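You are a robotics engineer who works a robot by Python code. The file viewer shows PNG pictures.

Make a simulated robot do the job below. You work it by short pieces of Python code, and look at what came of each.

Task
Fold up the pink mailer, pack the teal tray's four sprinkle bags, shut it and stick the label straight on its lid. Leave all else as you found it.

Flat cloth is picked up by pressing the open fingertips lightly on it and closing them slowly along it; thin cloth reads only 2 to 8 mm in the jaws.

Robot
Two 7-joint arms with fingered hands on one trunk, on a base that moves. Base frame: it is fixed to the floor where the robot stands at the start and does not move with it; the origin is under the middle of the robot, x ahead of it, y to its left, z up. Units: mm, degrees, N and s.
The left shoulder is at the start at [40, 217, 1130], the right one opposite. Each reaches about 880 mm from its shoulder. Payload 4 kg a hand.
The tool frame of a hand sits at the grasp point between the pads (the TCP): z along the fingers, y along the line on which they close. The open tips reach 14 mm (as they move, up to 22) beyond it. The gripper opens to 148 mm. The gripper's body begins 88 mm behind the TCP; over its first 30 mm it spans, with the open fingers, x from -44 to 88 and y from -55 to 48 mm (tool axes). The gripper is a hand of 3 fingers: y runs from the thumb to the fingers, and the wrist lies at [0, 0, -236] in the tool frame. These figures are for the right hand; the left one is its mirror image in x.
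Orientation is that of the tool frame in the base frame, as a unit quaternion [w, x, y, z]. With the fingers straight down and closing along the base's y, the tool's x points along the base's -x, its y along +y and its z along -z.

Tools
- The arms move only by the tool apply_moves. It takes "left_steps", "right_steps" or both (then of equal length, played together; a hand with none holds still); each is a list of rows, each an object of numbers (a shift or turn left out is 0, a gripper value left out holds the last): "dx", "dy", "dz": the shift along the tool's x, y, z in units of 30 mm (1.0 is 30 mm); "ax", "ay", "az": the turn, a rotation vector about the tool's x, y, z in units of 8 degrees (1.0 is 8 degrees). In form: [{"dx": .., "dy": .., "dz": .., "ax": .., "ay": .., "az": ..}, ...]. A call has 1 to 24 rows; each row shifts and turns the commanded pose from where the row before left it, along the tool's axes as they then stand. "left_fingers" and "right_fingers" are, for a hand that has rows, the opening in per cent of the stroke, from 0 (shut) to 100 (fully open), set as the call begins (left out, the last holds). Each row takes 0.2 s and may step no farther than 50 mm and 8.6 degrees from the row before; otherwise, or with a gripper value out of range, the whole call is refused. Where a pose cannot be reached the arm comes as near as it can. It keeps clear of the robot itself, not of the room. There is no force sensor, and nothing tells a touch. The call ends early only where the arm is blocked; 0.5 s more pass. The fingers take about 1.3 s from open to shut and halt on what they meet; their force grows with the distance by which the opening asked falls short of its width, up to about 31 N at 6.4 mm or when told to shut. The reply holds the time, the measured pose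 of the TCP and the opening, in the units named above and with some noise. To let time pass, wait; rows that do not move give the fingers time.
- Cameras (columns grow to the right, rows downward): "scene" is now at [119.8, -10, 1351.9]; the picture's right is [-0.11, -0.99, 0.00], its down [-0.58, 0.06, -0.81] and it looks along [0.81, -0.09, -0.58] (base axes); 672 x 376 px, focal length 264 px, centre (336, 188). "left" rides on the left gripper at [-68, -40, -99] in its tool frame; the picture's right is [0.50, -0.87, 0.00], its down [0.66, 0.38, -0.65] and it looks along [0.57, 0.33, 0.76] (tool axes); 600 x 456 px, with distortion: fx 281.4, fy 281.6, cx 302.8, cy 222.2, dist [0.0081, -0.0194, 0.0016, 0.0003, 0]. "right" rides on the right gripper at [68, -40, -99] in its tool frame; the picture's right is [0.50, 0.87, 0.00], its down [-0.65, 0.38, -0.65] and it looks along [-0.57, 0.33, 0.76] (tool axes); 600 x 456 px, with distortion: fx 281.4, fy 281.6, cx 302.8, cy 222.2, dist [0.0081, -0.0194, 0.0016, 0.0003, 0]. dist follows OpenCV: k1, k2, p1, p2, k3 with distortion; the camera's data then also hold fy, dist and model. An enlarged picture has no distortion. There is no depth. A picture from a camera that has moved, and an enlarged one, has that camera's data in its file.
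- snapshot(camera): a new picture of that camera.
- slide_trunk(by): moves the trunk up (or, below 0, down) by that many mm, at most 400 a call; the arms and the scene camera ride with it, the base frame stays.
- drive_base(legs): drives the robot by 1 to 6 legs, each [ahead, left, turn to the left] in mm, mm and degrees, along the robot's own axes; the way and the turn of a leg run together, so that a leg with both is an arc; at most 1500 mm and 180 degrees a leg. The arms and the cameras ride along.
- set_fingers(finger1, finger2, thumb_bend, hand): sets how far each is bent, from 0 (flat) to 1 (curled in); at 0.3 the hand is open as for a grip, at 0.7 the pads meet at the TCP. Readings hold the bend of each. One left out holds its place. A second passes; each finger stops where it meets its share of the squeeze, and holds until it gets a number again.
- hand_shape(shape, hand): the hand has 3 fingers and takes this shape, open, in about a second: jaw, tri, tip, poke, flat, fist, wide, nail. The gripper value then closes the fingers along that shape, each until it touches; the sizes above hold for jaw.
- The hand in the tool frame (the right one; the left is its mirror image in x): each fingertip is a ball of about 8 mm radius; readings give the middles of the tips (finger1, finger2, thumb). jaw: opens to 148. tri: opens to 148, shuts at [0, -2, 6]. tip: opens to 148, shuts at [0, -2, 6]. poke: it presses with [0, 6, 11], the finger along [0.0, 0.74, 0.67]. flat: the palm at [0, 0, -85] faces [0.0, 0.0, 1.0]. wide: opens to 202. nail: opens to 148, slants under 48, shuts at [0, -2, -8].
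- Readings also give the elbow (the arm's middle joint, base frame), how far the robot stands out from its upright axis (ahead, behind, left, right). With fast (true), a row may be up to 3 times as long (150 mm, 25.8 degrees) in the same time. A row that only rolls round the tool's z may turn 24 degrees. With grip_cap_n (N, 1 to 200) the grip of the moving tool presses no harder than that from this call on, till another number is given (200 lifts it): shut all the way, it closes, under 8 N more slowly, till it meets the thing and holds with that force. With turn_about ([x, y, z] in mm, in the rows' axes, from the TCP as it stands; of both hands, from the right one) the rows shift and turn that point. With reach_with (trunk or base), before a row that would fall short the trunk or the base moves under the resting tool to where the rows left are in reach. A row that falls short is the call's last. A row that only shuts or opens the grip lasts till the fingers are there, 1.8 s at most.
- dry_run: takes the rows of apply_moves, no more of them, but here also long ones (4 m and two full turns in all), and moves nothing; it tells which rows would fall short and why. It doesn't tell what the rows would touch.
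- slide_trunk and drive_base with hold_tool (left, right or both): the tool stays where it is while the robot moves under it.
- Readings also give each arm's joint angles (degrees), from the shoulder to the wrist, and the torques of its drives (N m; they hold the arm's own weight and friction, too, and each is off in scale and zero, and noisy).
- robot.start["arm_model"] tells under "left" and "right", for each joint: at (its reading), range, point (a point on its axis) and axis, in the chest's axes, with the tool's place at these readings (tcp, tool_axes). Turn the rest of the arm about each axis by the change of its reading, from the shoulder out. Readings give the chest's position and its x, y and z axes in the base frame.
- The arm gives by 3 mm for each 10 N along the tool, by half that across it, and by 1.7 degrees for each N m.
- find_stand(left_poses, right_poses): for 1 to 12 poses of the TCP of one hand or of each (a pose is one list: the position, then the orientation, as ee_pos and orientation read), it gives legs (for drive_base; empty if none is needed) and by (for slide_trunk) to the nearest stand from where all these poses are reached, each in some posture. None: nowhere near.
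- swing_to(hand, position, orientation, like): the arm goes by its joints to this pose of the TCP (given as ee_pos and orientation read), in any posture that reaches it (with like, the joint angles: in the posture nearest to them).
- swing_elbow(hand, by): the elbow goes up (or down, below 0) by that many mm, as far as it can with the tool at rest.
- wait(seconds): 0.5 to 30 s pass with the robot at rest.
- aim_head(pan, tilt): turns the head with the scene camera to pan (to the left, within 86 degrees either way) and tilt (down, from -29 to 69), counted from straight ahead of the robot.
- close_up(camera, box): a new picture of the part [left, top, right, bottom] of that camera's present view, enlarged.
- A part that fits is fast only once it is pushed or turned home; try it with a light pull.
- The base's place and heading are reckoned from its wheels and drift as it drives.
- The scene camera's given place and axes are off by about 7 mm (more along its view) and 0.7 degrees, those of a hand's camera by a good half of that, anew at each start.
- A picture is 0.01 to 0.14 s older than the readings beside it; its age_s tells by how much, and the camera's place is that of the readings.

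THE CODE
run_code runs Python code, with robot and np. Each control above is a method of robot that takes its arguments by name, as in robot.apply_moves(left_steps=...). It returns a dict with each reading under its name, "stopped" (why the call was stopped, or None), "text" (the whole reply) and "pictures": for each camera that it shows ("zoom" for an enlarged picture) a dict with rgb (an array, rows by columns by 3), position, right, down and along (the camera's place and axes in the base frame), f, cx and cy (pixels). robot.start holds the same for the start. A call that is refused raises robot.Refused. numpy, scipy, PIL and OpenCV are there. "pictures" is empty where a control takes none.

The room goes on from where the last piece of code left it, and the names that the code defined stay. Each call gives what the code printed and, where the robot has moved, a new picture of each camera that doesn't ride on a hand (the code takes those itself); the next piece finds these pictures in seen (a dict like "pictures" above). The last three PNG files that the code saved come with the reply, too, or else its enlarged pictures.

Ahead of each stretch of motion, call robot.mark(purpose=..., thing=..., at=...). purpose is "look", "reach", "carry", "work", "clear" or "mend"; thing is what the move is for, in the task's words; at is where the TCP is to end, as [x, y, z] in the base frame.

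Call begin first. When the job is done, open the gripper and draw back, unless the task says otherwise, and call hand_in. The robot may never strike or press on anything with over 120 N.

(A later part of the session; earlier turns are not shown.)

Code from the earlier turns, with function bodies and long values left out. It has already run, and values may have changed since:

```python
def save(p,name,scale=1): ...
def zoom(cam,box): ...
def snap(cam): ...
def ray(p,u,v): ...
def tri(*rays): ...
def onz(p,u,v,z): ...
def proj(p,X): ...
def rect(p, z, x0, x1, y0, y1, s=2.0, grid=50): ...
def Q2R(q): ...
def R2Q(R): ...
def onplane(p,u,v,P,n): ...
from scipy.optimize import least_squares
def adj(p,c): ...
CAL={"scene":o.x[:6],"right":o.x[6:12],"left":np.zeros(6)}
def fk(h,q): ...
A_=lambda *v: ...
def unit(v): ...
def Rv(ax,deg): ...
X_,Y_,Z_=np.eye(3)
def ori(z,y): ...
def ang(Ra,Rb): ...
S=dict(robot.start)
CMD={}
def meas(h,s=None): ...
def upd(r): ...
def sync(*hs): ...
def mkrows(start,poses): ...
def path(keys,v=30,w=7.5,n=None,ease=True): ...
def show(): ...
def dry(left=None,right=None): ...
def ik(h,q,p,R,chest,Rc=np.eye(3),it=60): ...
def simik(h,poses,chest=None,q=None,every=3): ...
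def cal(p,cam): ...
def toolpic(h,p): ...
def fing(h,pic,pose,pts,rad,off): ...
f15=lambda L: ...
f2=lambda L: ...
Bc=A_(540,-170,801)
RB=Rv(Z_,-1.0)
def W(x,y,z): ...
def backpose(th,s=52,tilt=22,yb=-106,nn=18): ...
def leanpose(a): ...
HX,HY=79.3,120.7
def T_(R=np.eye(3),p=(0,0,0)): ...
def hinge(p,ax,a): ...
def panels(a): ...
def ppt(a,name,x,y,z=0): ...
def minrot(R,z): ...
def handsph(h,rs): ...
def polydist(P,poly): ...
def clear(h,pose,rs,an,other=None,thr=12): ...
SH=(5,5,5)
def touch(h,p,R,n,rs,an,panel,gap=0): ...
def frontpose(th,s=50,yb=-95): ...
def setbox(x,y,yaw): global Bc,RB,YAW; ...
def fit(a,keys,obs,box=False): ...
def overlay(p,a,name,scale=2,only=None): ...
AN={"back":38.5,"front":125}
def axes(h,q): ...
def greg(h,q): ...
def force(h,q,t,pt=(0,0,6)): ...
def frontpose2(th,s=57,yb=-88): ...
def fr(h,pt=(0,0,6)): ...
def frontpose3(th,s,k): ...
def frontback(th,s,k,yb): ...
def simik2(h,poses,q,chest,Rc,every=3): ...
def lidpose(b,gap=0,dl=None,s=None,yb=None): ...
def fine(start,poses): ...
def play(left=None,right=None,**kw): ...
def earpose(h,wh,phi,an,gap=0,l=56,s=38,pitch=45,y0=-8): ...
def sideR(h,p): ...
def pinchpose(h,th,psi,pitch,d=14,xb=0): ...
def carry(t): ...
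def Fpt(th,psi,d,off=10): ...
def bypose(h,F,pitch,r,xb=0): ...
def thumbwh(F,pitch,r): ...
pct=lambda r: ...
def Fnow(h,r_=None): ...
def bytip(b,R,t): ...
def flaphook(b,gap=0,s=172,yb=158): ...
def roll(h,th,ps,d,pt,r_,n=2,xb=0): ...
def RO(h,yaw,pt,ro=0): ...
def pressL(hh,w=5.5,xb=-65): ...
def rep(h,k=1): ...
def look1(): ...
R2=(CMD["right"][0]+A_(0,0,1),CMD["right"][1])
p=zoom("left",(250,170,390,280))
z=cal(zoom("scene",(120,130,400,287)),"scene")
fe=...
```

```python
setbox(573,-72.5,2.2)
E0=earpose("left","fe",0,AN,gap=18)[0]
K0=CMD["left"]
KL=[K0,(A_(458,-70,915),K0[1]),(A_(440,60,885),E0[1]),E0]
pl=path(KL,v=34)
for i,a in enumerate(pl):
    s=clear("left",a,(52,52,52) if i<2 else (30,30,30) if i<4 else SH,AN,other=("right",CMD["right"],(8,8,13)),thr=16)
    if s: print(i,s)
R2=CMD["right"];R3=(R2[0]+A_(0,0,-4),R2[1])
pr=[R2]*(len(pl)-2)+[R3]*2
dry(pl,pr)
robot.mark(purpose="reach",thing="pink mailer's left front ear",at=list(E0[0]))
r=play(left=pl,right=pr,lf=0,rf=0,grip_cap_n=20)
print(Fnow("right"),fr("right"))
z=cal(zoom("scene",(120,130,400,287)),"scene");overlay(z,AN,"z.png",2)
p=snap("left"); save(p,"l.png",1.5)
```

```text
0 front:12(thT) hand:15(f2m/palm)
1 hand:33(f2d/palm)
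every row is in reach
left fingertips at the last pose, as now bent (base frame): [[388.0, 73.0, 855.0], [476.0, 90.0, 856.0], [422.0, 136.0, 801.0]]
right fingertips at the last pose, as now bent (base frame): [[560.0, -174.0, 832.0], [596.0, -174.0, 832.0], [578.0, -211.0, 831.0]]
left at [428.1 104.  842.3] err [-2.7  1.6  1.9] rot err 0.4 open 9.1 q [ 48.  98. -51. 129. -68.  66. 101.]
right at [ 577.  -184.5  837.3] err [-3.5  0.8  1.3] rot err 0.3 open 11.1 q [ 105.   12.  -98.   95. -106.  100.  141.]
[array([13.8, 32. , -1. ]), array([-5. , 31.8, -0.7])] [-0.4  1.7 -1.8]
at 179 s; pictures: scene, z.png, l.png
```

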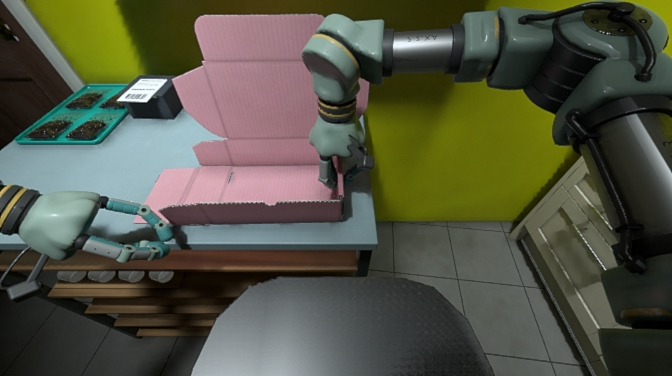

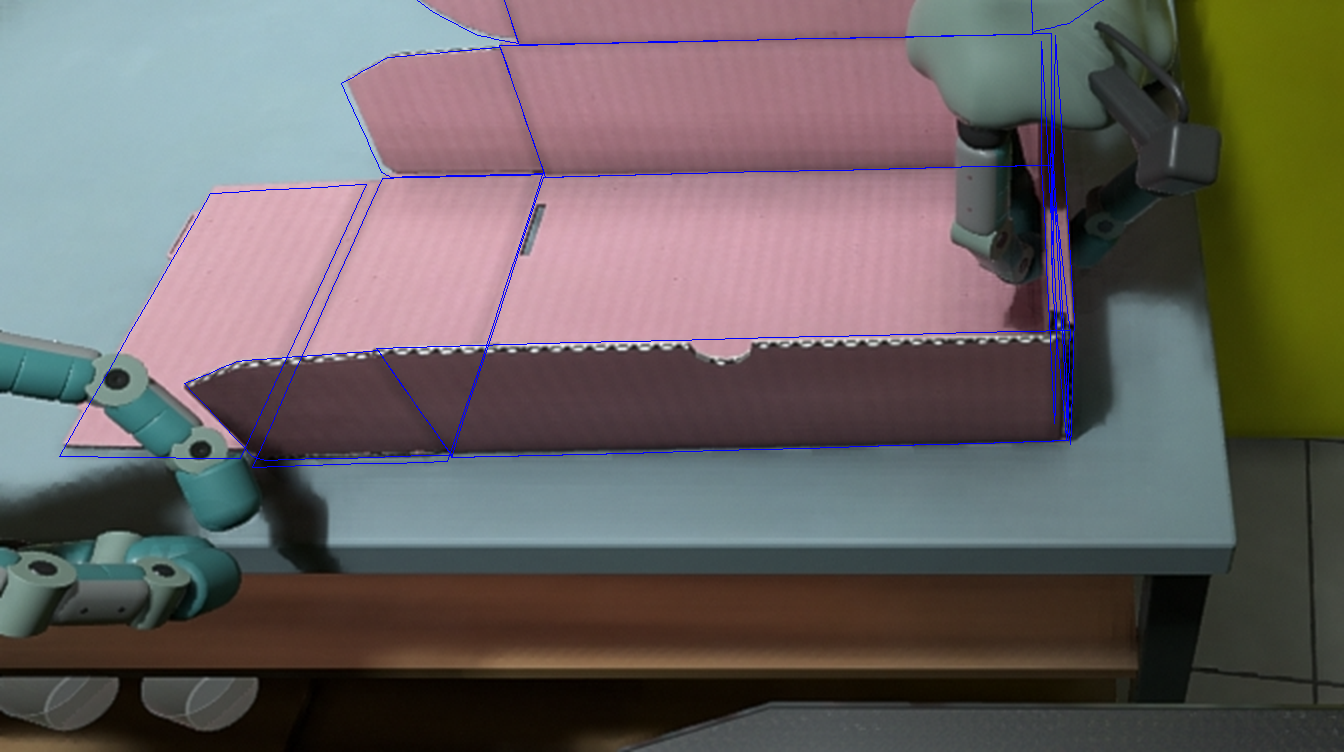

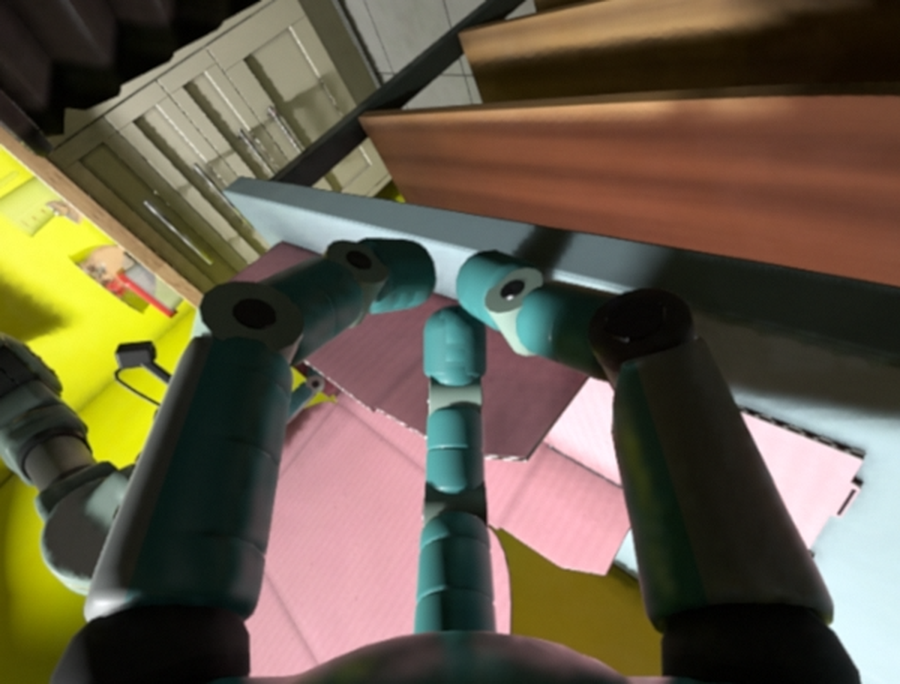

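```python
setbox(574.5,-73.5,1.4)
fe=[earpose("left","fe",ph,AN,gap=0)[0] for ph in (0,20,40,60,80,100,120,135,149)]
pl=path([CMD["left"]]+fe,v=22)
R4=(CMD["right"][0]+A_(0,0,-4),CMD["right"][1])
robot.mark(purpose="work",thing="pink mailer's left front ear",at=list(fe[-1][0]))
r=play(left=pl,right=[R4]*len(pl))
print(Fnow("right"),fr("right"),fr("left"))
a=dict(AN);a["feL"]=149
z=cal(zoom("scene",(120,130,400,287)),"scene");overlay(z,a,"z.png",2)
p=snap("left"); save(p,"l.png",1.5)
```

```text
left at [536.1  15.6 846.9] err [-1.9  4.   1.3] rot err 0.7 open 0.0 q [ 69.  58. -57. 102. -91. 106.  83.]
right at [ 578.  -185.1  837.8] err [-2.5  0.2  5.8] rot err 0.3 open 11.1 q [ 105.   12.  -98.   95. -107.  100.  141.]
[array([13.9, 33. , -0. ]), array([-4.5, 32.2,  0.5])] [-0.2  2.5 -9.6] [-0.8 -0.6 -0.8]
at 181 s; pictures: scene, z.png, l.png
```

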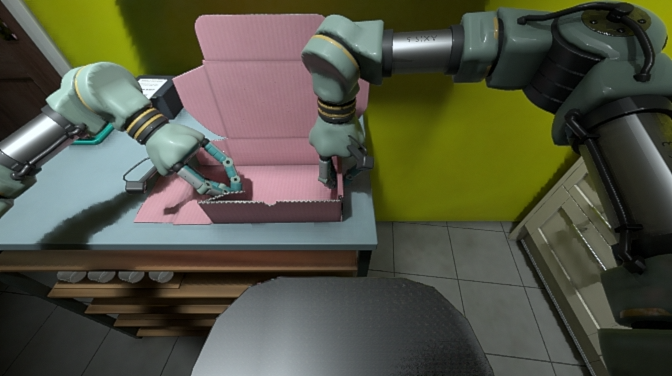

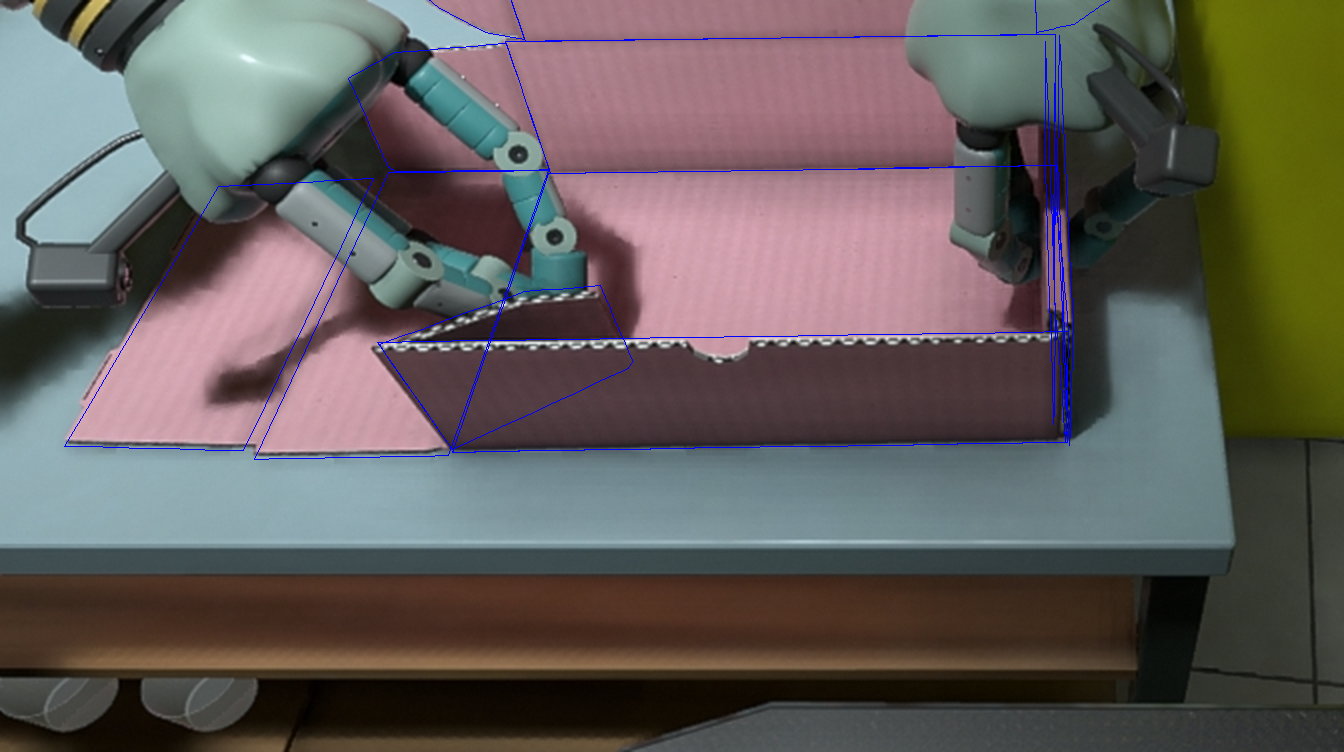

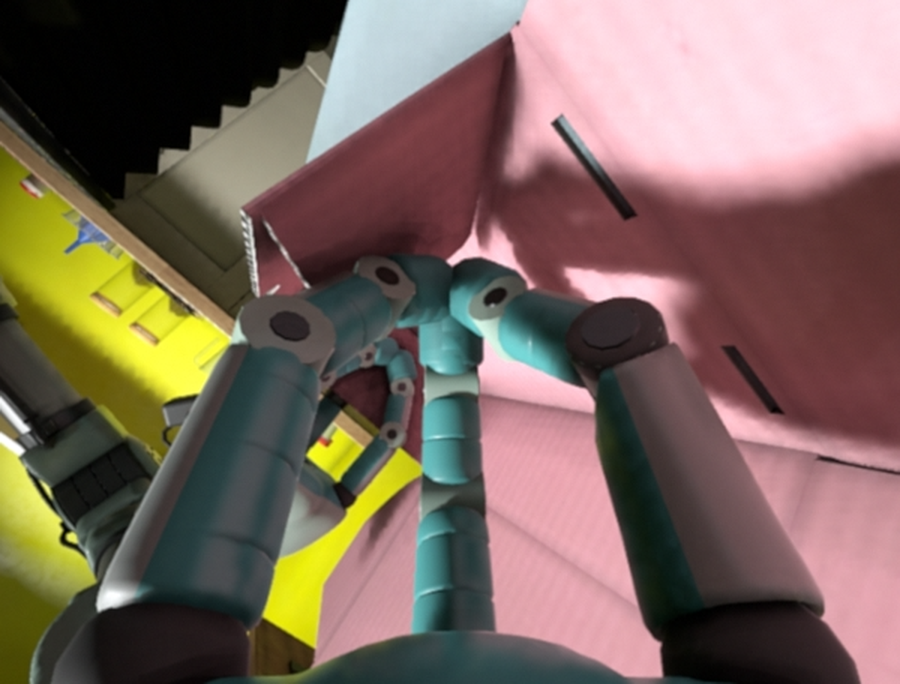

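```python
AN["feL"]=84;AN["back"]=85.5
B0=earpose("left","be",0,AN,gap=9)[0]
print(RB.T@(B0[0]-Bc))
Rm=RO("left",0,45)
KL=[CMD["left"],earpose("left","fe",115,AN,gap=5)[0],(W(-8,165,46),Rm),(W(50,222,46),Rm),(W(108,222,44),B0[1]),B0]
pl=path(KL,v=30)
for i,a in enumerate(pl):
    s=clear("left",a,SH,AN,thr=12)
    print(i,RB.T@(a[0]-Bc),s)
be=[earpose("left","be",ph,AN,gap=0) for ph in (0,20,40,60,80,100,120,135,150)]
for po,a in be: print(a["beL"],RB.T@(po[0]-Bc),clear("left",po,SH,a,thr=10))
pl2=path([B0]+[b[0] for b in be],v=22)
dry(pl+pl2)
```

```text
[127.1 180.2  38.6]
0 [-28.9  98.7  44.9] feL:-6(thm)
1 [-19.5 123.8  45.4] feL:-9(f1m)
2 [-13.3 149.1  45.9] feL:2(f2T)
3 [ -4.4 172.3  46. ] 
4 [ 12.6 197.3  46. ] 
5 [ 34.6 217.   46. ] 
6 [ 58.4 222.2  45.9] 
7 [ 88.8 222.2  45.1] beL:10(f1T)
8 [111.2 221.1  43.7] 
9 [123.8 197.7  40.6] beL:11(f1m)
10 [127.1 180.2  38.6] beL:9(f1m)
0 [117.2 180.2  39.4] beL:0(f1m)
20 [ 90.3 186.6  41.5] beL:0(f1m)
40 [ 64.  181.7  43.6] beL:0(f1m)
60 [ 43.1 168.   45.2] beL:-0(f1d)
80 [ 30.  149.1  46.2] beL:0(f1T)
100 [ 24.2 129.   46.7] feL:3(f1m) beL:0(f2T)
120 [ 25.  109.7  46.5] beL:0(f2T)
135 [29.8 96.  46.1] beL:0(f2d)
150 [36.3 85.1 45.6] beL:-0(f2d)
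every row is in reach
left fingertips at the last pose, as now bent (base frame): [[603.0, 6.0, 847.0], [613.0, 10.0, 846.0], [607.0, 14.0, 840.0]]
at 181 s; pictures: scene
```

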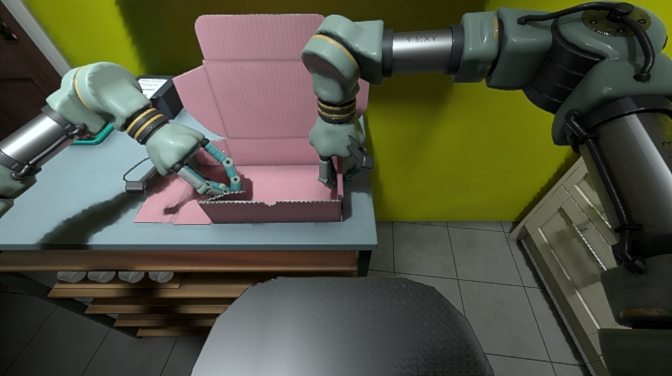

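```python
robot.mark(purpose="reach",thing="pink mailer's left back ear",at=list(B0[0]))
r=play(left=pl,quiet=True)
z=cal(zoom("scene",(120,110,400,267)),"scene");overlay(z,AN,"z0.png",2)
robot.mark(purpose="work",thing="pink mailer's left back ear",at=list(pl2[-1][0]))
r=play(left=pl2)
print(Fnow("right"),fr("right"),fr("left"))
a=dict(AN);a["beL"]=150
z=cal(zoom("scene",(120,110,400,267)),"scene");overlay(z,a,"z.png",2)
p=snap("left"); save(p,"l.png",1.5)
```

```text
left at [603.8  14.2 847.7] err [-4.9  1.7  1.1] rot err 0.1 open 0.0 q [  60.   61.  -48.  112. -103.   81.  133.]
right at [ 578.  -185.2  837.5] err [-2.5  0.1  5.5] rot err 0.2 open 11.1 q [ 105.   12.  -98.   95. -107.  100.  141.]
[array([13.8, 32.7, -0. ]), array([-4.6, 32. ,  0.5])] [ 0.1  2.9 -8.3] [ 0.7 -0.7 -0.7]
at 186 s; pictures: scene, z0.png, z.png, l.png
```

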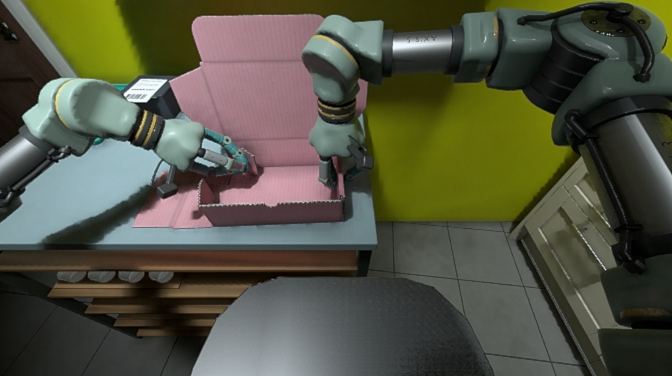

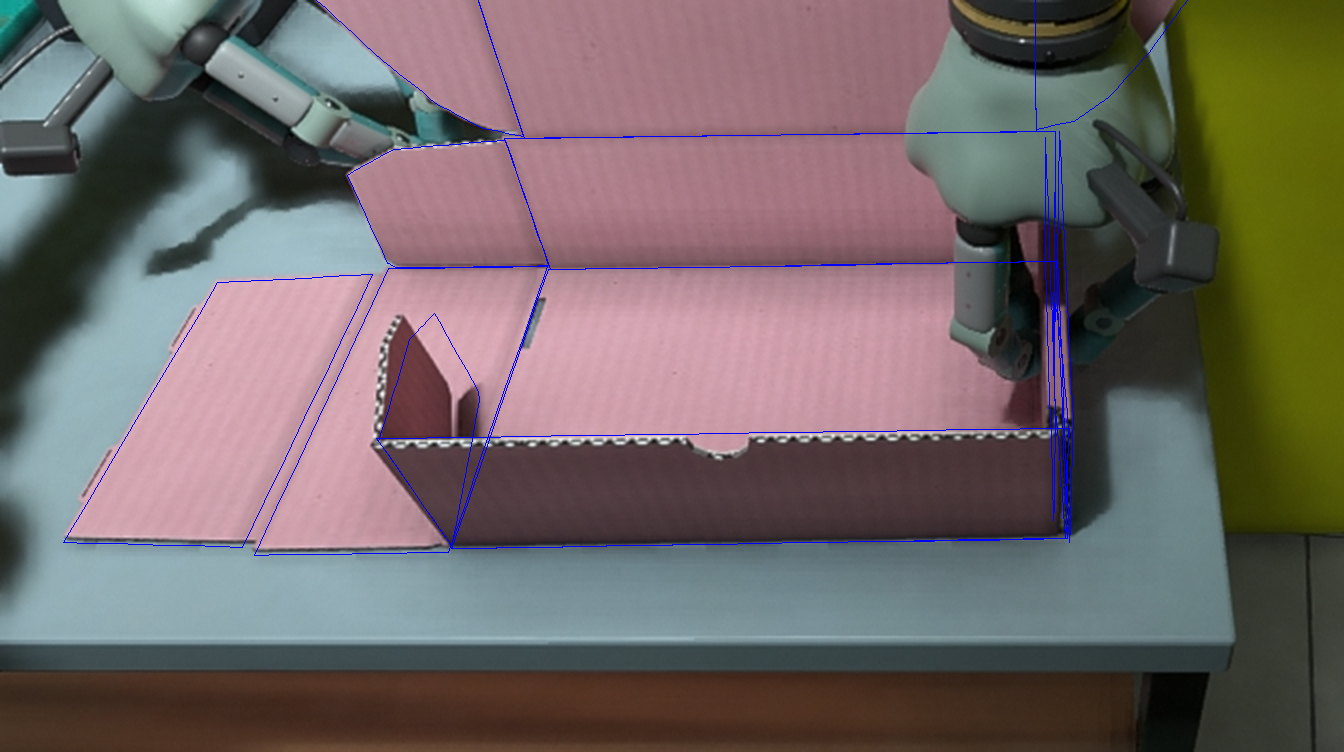

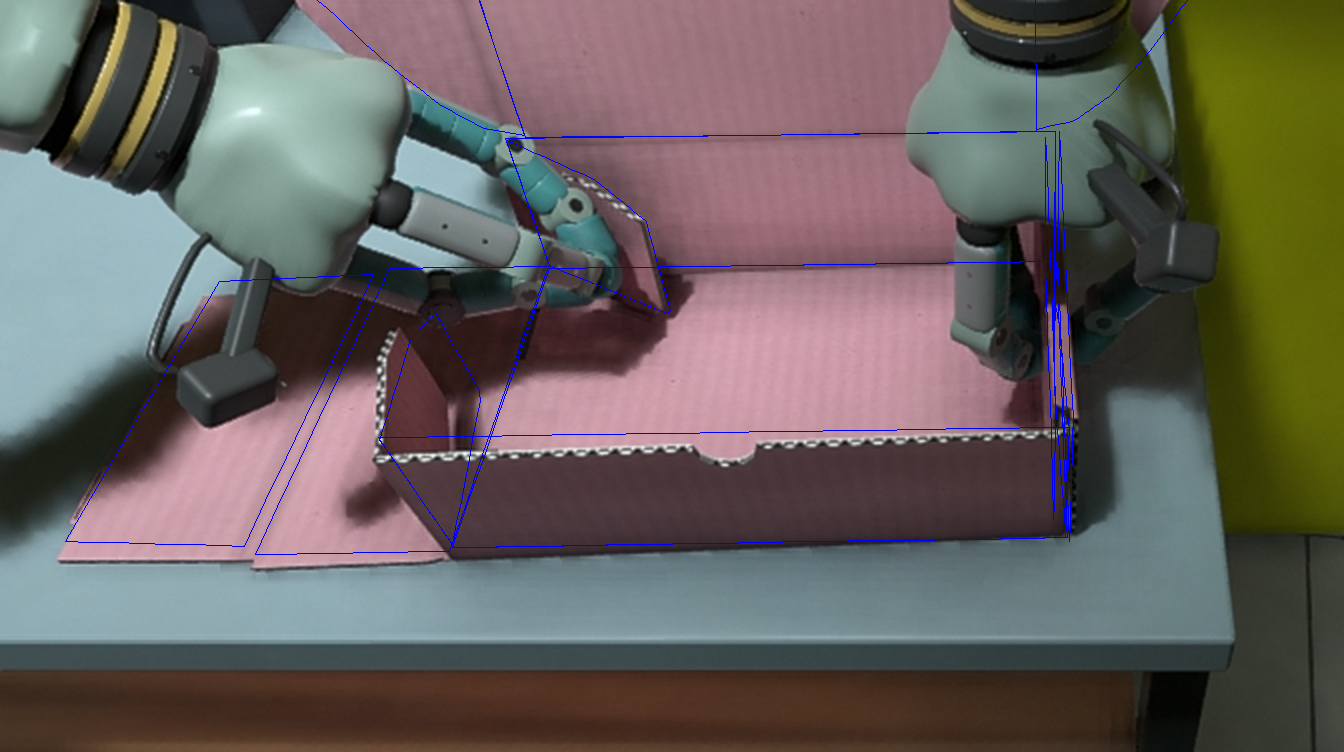

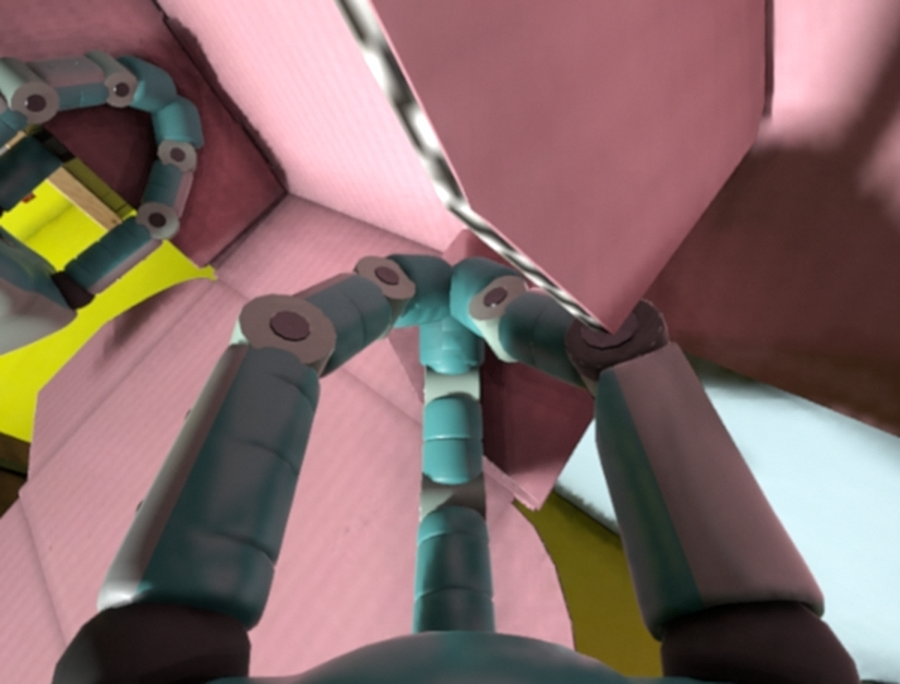

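```python
setbox(571.5,-74.5,2.9);AN["feL"]=70
def earpose2(h,wh,phi,an,yaw,gap=0,l=58,s=38,pitch=48):
    sg=1 if h=="left" else -1;nm=wh+("L" if sg>0 else "R");fx=1 if wh=="be" else -1
    a=dict(an);a[nm]=phi;T=panels(a)[nm][0];m=T[:3,2]
    R=RO(h,yaw*fx,pitch)
    K=ppt(a,nm,fx*(HX+s),sg*(120+l),-14)
    return touch(h,K-R@A_(0,0,6),R,m,SH,a,nm,gap),a
L=[earpose2("left","be",ph,AN,yw) for ph,yw in ((158,28),(166,35),(172,40))]
for po,a in L: print(a["beL"],RB.T@(po[0]-Bc),clear("left",po,SH,a,thr=14,other=("right",CMD["right"],(8,8,13))))
dry([l[0] for l in L])
```

```text
158 [40.5 77.1 45.5] front:8(cam) back:12(f2K) lid:8(f2K) feL:4(cam) beL:0(f2d) dL:10(f2K)
166 [46.8 71.8 45. ] front:4(cam) back:9(f2K) lid:5(f2K) feL:5(cam) beL:-0(f2d) dL:9(f2K)
172 [51.9 68.4 44.5] front:5(cam) back:7(f2m) lid:3(f2K) feL:13(cam) beL:0(f2d) dL:7(f2K)
every row is in reach
left fingertips at the last pose, as now bent (base frame): [[617.0, -10.0, 845.0], [626.0, -3.0, 845.0], [618.0, -2.0, 839.0]]
at 186 s; pictures: scene
```

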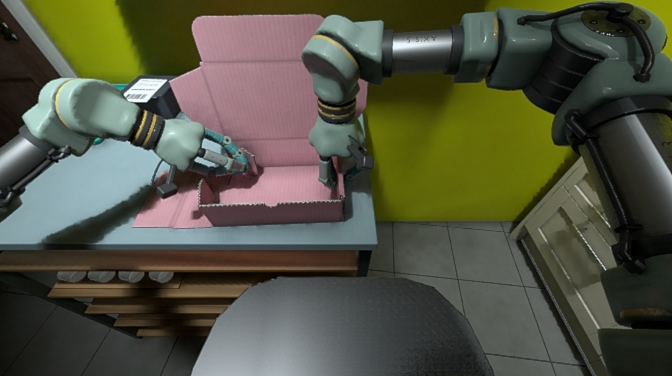

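```python
L=[earpose2("left","be",ph,AN,yw,pitch=pt,s=36) for ph,yw,pt in ((158,26,50),(166,33,53),(174,38,54))]
for po,a in L: print(a["beL"],RB.T@(po[0]-Bc),clear("left",po,SH,a,thr=14,other=("right",CMD["right"],(8,8,13))))
r=play(left=[l[0] for l in L]);print(fr("left"))
z=cal(zoom("scene",(170,130,310,230)),"scene");overlay(z,L[-1][1],"z0.png",1.5)
back=[earpose2("left","be",ph,AN,yw,pitch=pt,s=36,gap=g) for ph,yw,pt,g in ((155,25,51,0),(135,15,48,0),(115,8,46,0),(100,3,45,1),(86,0,45,3),(72,0,45,8))]
for po,a in back: print(a["beL"],RB.T@(po[0]-Bc),clear("left",po,SH,a,thr=10))
```

```text
158 [39.9 77.3 43.7] front:11(cam) back:10(f2K) lid:7(f2K) feL:7(cam) beL:-0(f2m) dL:10(f2K)
166 [45.  72.  43.4] front:12(cam) back:8(f2K) lid:4(f2K) feL:12(cam) beL:0(f2m) dL:10(f2K)
174 [50.9 67.5 43. ] back:5(f2K) lid:0(f2K) beL:0(f2m) dL:9(f2K)
left at [616.7  -2.5 845.2] err [-2.2  2.   1.2] rot err 0.6 open 0.0 q [  68.   56.  -54.  121. -126.   91.  165.]
right at [ 578.  -185.2  837.4] err [-2.5  0.1  5.4] rot err 0.3 open 11.1 q [ 105.   12.  -98.   95. -107.  100.  141.]
[ 0.7 -0.1 -0.6]
155 [37.9 79.4 43.9] lid:9(f2K) feL:10(cam) beL:-0(f2d)
135 [27.5 95.6 44.6] beL:0(f2d)
115 [ 22.5 114.   44.9] beL:0(f2T)
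100 [ 22.2 130.   44.8] beL:1(f2T)
86 [ 25.7 146.1  44.6] feL:7(f1m) beL:3(f1T)
72 [ 34.5 165.   43.9] beL:8(f1T)
at 188 s; pictures: scene, z0.png
```

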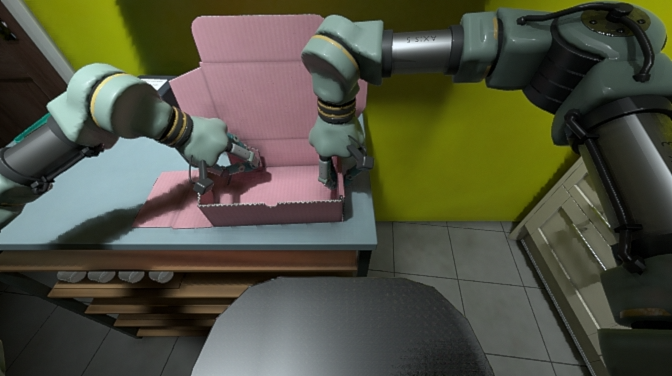

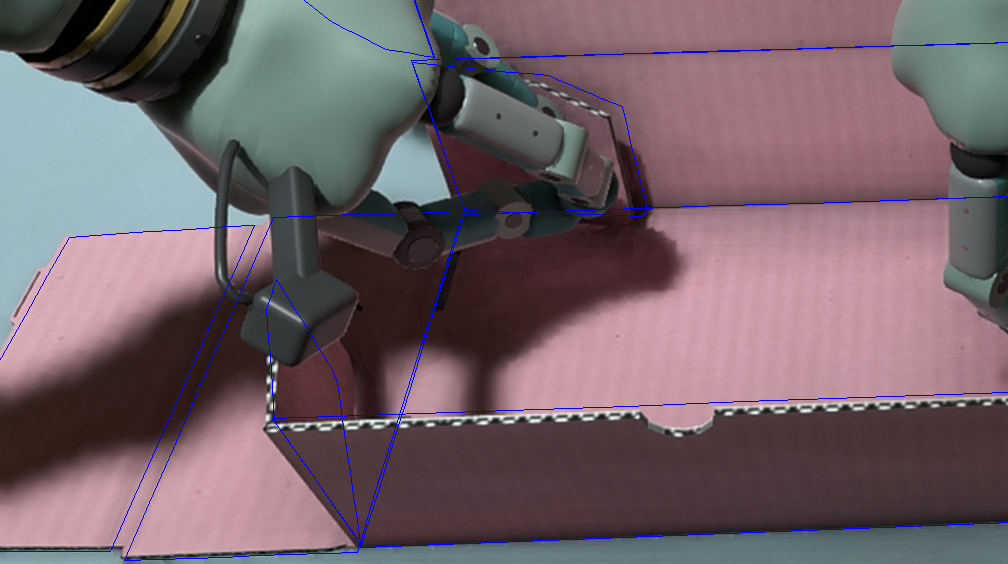

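```python
pl=[b[0] for b in back[:5]]+[(W(14,168,45),RO("left",0,45)),(W(0,182,45),RO("left",0,45))]
robot.mark(purpose="clear",thing="pink mailer's left back ear",at=list(pl[-1][0]))
r=play(left=pl)
a=dict(AN);a["beL"]=85
z=cal(zoom("scene",(170,130,310,230)),"scene");overlay(z,a,"z0.png",1.5)
p=snap("left"); save(p,"l.png",1.5)
```

```text
left at [557.9 108.  848.1] err [-4.4  0.7  2.1] rot err 0.5 open 0.0 q [ 61.  70. -50. 100. -88.  97.  90.]
right at [ 578.  -185.2  837.4] err [-2.5  0.1  5.4] rot err 0.2 open 11.1 q [ 105.   12.  -98.   95. -107.  100.  141.]
at 190 s; pictures: scene, z0.png, l.png
```

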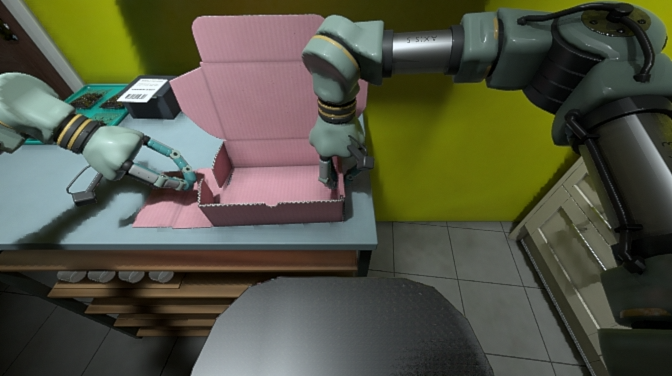

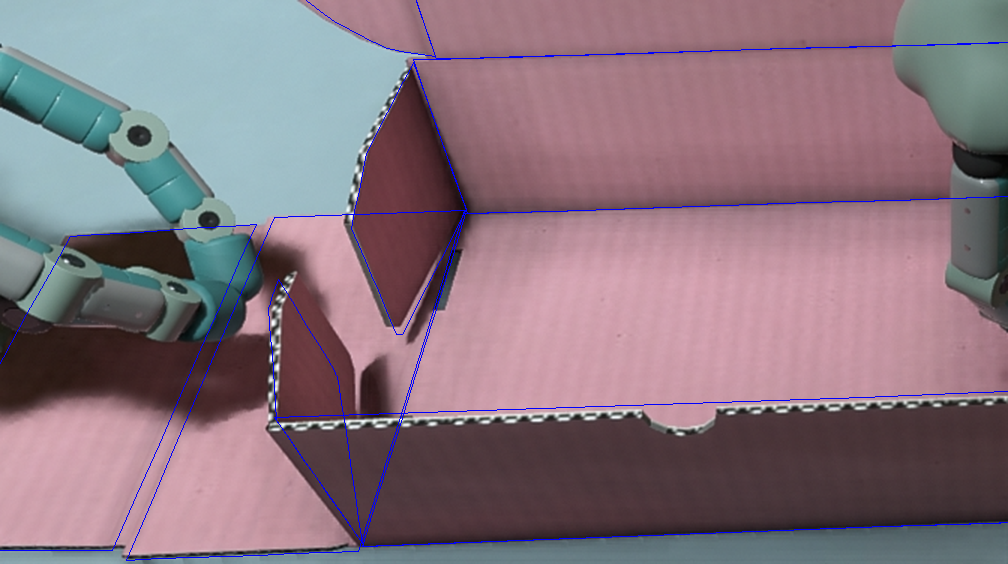

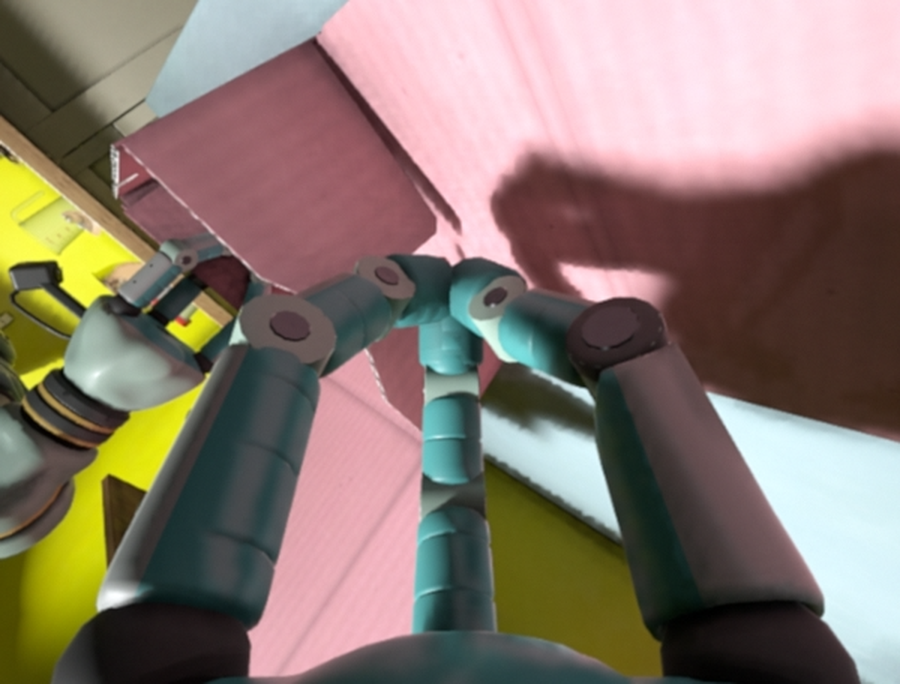

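```python
AN.update(beL=84,feL=73,front=86.5);setbox(571,-74.3,2.9)
L=[earpose2("left","fe",ph,AN,yw,pitch=pt,s=37,gap=g) for ph,yw,pt,g in ((73,0,45,3),(95,3,45,0),(117,10,45,0),(137,18,46,0),(154,24,48,0),(168,28,48,0))]
for po,a in L: print(a["feL"],RB.T@(po[0]-Bc),clear("left",po,SH,a,thr=14,other=("right",CMD["right"],(8,8,13))))
dry([l[0] for l in L])
```

```text
73 [-31.7 159.3  44.2] feL:3(f2T)
95 [-22.4 133.8  44.8] feL:0(f1T) beL:3(f2m)
117 [-22.1 112.   44.8] feL:-0(f1T) beL:10(f2K)
137 [-28.   93.5  44.4] feL:-0(f1d) beL:13(thK)
154 [-36.7  80.3  44. ] front:12(f1K) feL:0(f1d) beL:10(thK)
168 [-45.   71.6  43.5] front:6(f1K) feL:0(f1m) beL:11(thp)
every row is in reach
left fingertips at the last pose, as now bent (base frame): [[512.0, -7.0, 844.0], [522.0, -12.0, 843.0], [520.0, -4.0, 837.0]]
at 190 s; pictures: scene
```

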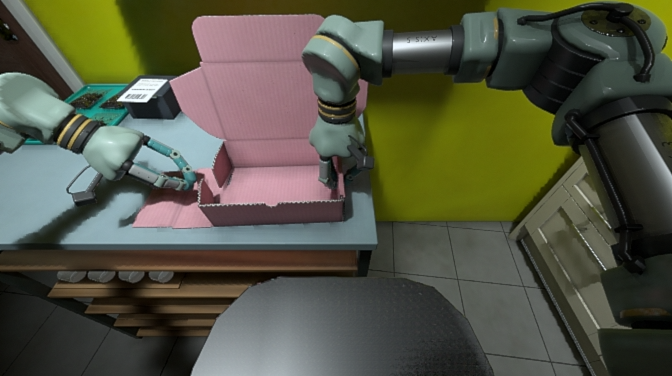

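```python
robot.mark(purpose="work",thing="pink mailer's left front ear",at=list(L[-1][0][0]))
r=play(left=[l[0] for l in L],quiet=True)
z=cal(zoom("scene",(170,130,310,230)),"scene");overlay(z,L[-1][1],"z0.png",1.5)
back=[earpose2("left","fe",ph,AN,yw,pitch=pt,s=37,gap=g)[0] for ph,yw,pt,g in ((150,22,48,0),(130,15,46,0),(112,8,45,0),(97,3,45,1),(84,0,45,4))]
WP=(W(0,305,42),RO("left",0,27))
pl=back+path([back[-1],(W(-12,220,48),RO("left",0,38)),WP],v=36,ease=False)
R4=CMD["right"];pin=R4[0]+R4[1]@A_(0,0,2)+A_(0,0,5)
def tiltR(al,lag):
    ax=RB@X_;piv=W(0,-123.5,-2)
    Ra=Rv(ax,al);Rl=Rv(ax,al+lag)
    p=piv+Ra@(pin-piv)
    return p-(Rl@R4[1])@A_(0,0,2)-A_(0,0,5),Rl@R4[1]
pr=[R4]*(len(pl)-1)+[tiltR(1,3),tiltR(5,6),tiltR(9,7),tiltR(10.5,7.5)]
dry(pl,pr)
robot.mark(purpose="reach",thing="pink mailer's left side wall",at=list(WP[0]))
r=play(left=pl,right=pr)
print(fr("right"),S["right_fingertips"])
AN["feL"]=84
z=cal(zoom("scene",(100,110,380,267)),"scene");overlay(z,AN,"z.png",2)
p=snap("left"); save(p,"l.png",1.5)
```

```text
every row is in reach
left fingertips at the last pose, as now bent (base frame): [[546.0, 226.0, 847.0], [557.0, 225.0, 846.0], [552.0, 229.0, 838.0]]
right fingertips at the last pose, as now bent (base frame): [[573.0, -188.0, 833.0], [583.0, -188.0, 830.0], [578.0, -206.0, 825.0]]
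left at [551.6 232.4 847.4] err [-4.   2.1  4.4] rot err 0.4 open 0.0 q [ 56.  74. -50.  68. -78. 119.  49.]
right at [ 577.9 -191.8  837.8] err [-3.   0.9  4.2] rot err 0.3 open 11.1 q [  97.   24.  -89.  103. -105.   89.  143.]
[-0.1  1.1 -6.2] [[6.1, 5.3, 4.0], [-4.3, 5.9, 4.3], [-1.0, -14.8, 4.3]]
at 195 s; pictures: scene, z0.png, z.png, l.png
```

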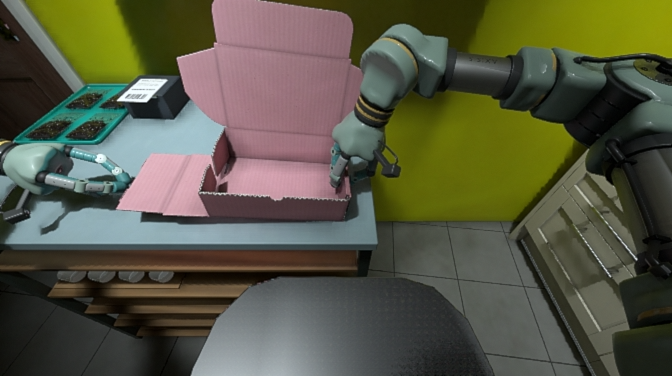

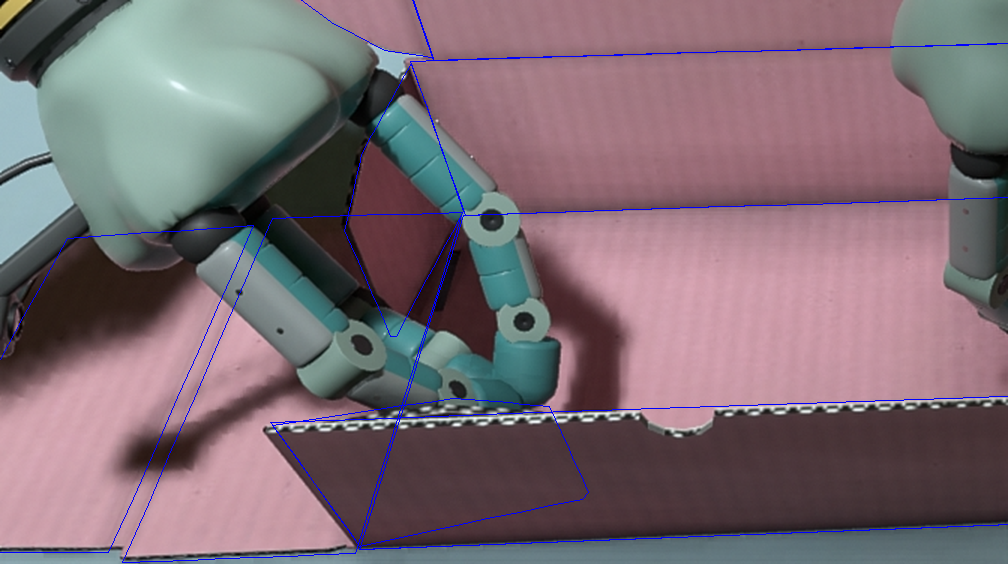

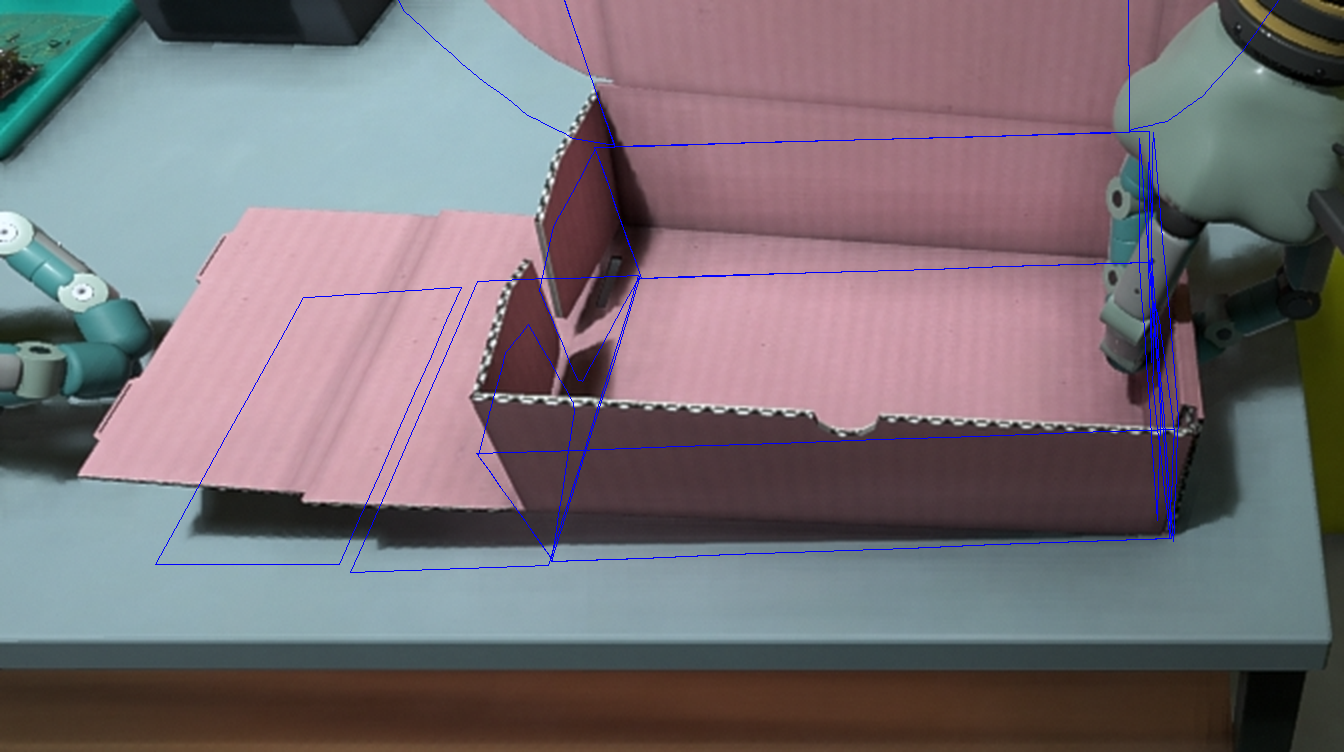

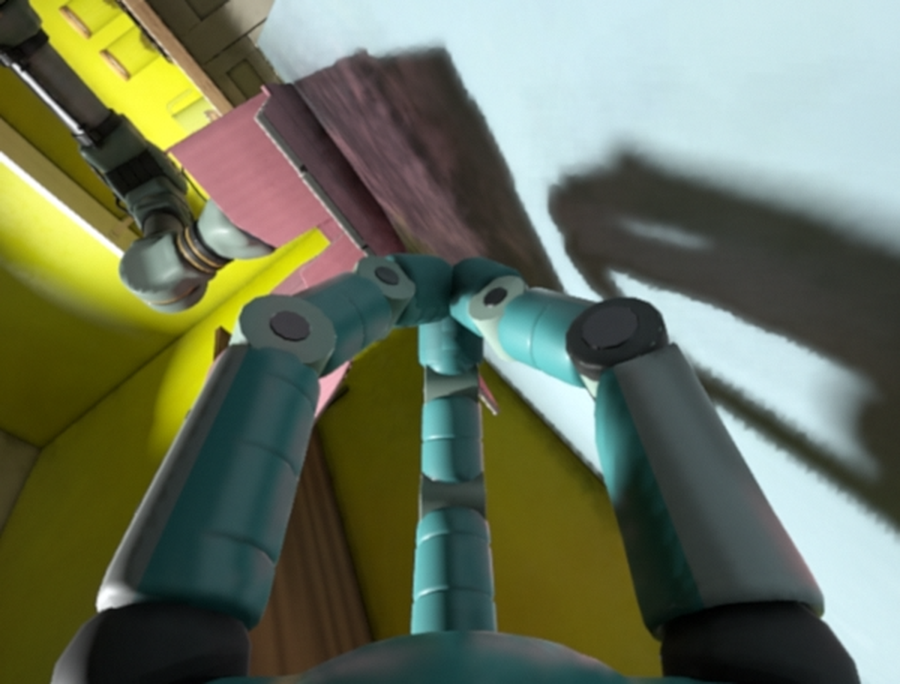

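```python
def tiltpt(X,al):
    piv=W(0,-123.5,-2);return piv+Rv(RB@X_,al)@(X-piv)
obs=[("iL",-73.5,274.5,78,477),("iL",73.5,274.5,247,209),("base",-HX,HY,524,510),("base",-HX,-HY,1168,533),("front",-HX-73.5,120,475,396),("front",-HX-73.5,-120,1190,429),("back",HX+73,120,598,92),("oL",-81,197,303,502)]
def f(x):
    setbox(*x[:3]);a=dict(AN);a["oL"]=x[4]
    return np.concatenate([(proj(z,tiltpt(ppt(a,n,px,py),x[3]))[0]+.5)*2-(u,v) for n,px,py,u,v in obs])
o=least_squares(f,[571,-74,2.5,10,0]);f(o.x);print(o.x,o.fun)
a=dict(AN);a["oL"]=o.x[4]
e=tiltpt(ppt(a,"iL",0,274.5,-2.5),o.x[3]);print("edge",e,RB.T@(e-Bc),"tcp",RB.T@(meas("left")[0]-Bc))
pl_=cal(snap("left"),"left") if "left" in CAL else snap("left")
print(proj(pl_,tiltpt(ppt(a,"iL",-73.5,274.5,-1),o.x[3]))*1.5, proj(pl_,tiltpt(ppt(a,"iL",73.5,274.5,-1),o.x[3]))*1.5)
```

```text
[572.7 -72.2   2.8   6.8   2.2] [-0.5 -0.9  3.7 -2.2  1.8  3.7 -1.8  1.7 -3.8 -1.7  3.5 -3.7 -2.4 -2.6 -0.1  3.6]
edge [559.5 198.5 851.7] [ -0.  271.   50.7] tcp [ -6.3 305.2  46.4]
[[277.2 122.1]] [[504.9 412.8]]
at 195 s; pictures: none, as the robot has not moved
```

```python
KL=[(W(3,288,30),RO("left",0,27)),(W(3,268,31),RO("left",0,25)),(W(3,252,40),RO("left",0,18)),(W(3,238,47),RO("left",0,13))]
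flat=dict(AN)
for k in KL: print(clear("left",(k[0]+A_(0,0,3),k[1]),SH,flat,thr=20))
dry(KL);simik("left",KL,every=1)
r=play(left=KL)
print(fr("left"),fr("right"))
z=cal(zoom("scene",(100,110,380,267)),"scene");overlay(z,AN,"z.png",2)
p=snap("left"); save(p,"l.png",1.5)
```

```text
iL:17(thT) table:5(thK)
iL:11(thd) table:4(thK)
iL:14(thm) table:7(thK)
iL:10(thK) table:10(thK)
every row is in reach
left fingertips at the last pose, as now bent (base frame): [[555.0, 161.0, 853.0], [566.0, 161.0, 853.0], [561.0, 163.0, 844.0]]
0 [562. 216. 831.] [ 54.  70. -51.  67. -78. 116.  50.] e 0 0 elbow [280. 361. 941.] wrist [552. 425. 938.]
1 [563. 196. 832.] [ 52.  70. -48.  71. -74. 112.  54.] e 0 0 elbow [277. 360. 935.] wrist [552. 409. 932.]
2 [563. 180. 841.] [ 48.  69. -46.  71. -68. 110.  54.] e 0 0 elbow [277. 358. 925.] wrist [553. 404. 914.]
3 [564. 166. 848.] [ 46.  68. -45.  72. -63. 108.  54.] e 0 0 elbow [277. 356. 916.] wrist [553. 395. 901.]
left at [561.6 167.9 848.9] err [-2.5  2.2  0.9] rot err 0.4 open 0.0 q [ 46.  70. -45.  74. -61. 107.  54.]
right at [ 577.7 -193.4  837.9] err [-3.2 -0.7  4.3] rot err 0.2 open 11.1 q [  97.   24.  -89.  103. -105.   89.  143.]
[-0.3 -0.2 -0.5] [ 0.3  3.5 -7.2]
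at 196 s; pictures: scene, z.png, l.png
```

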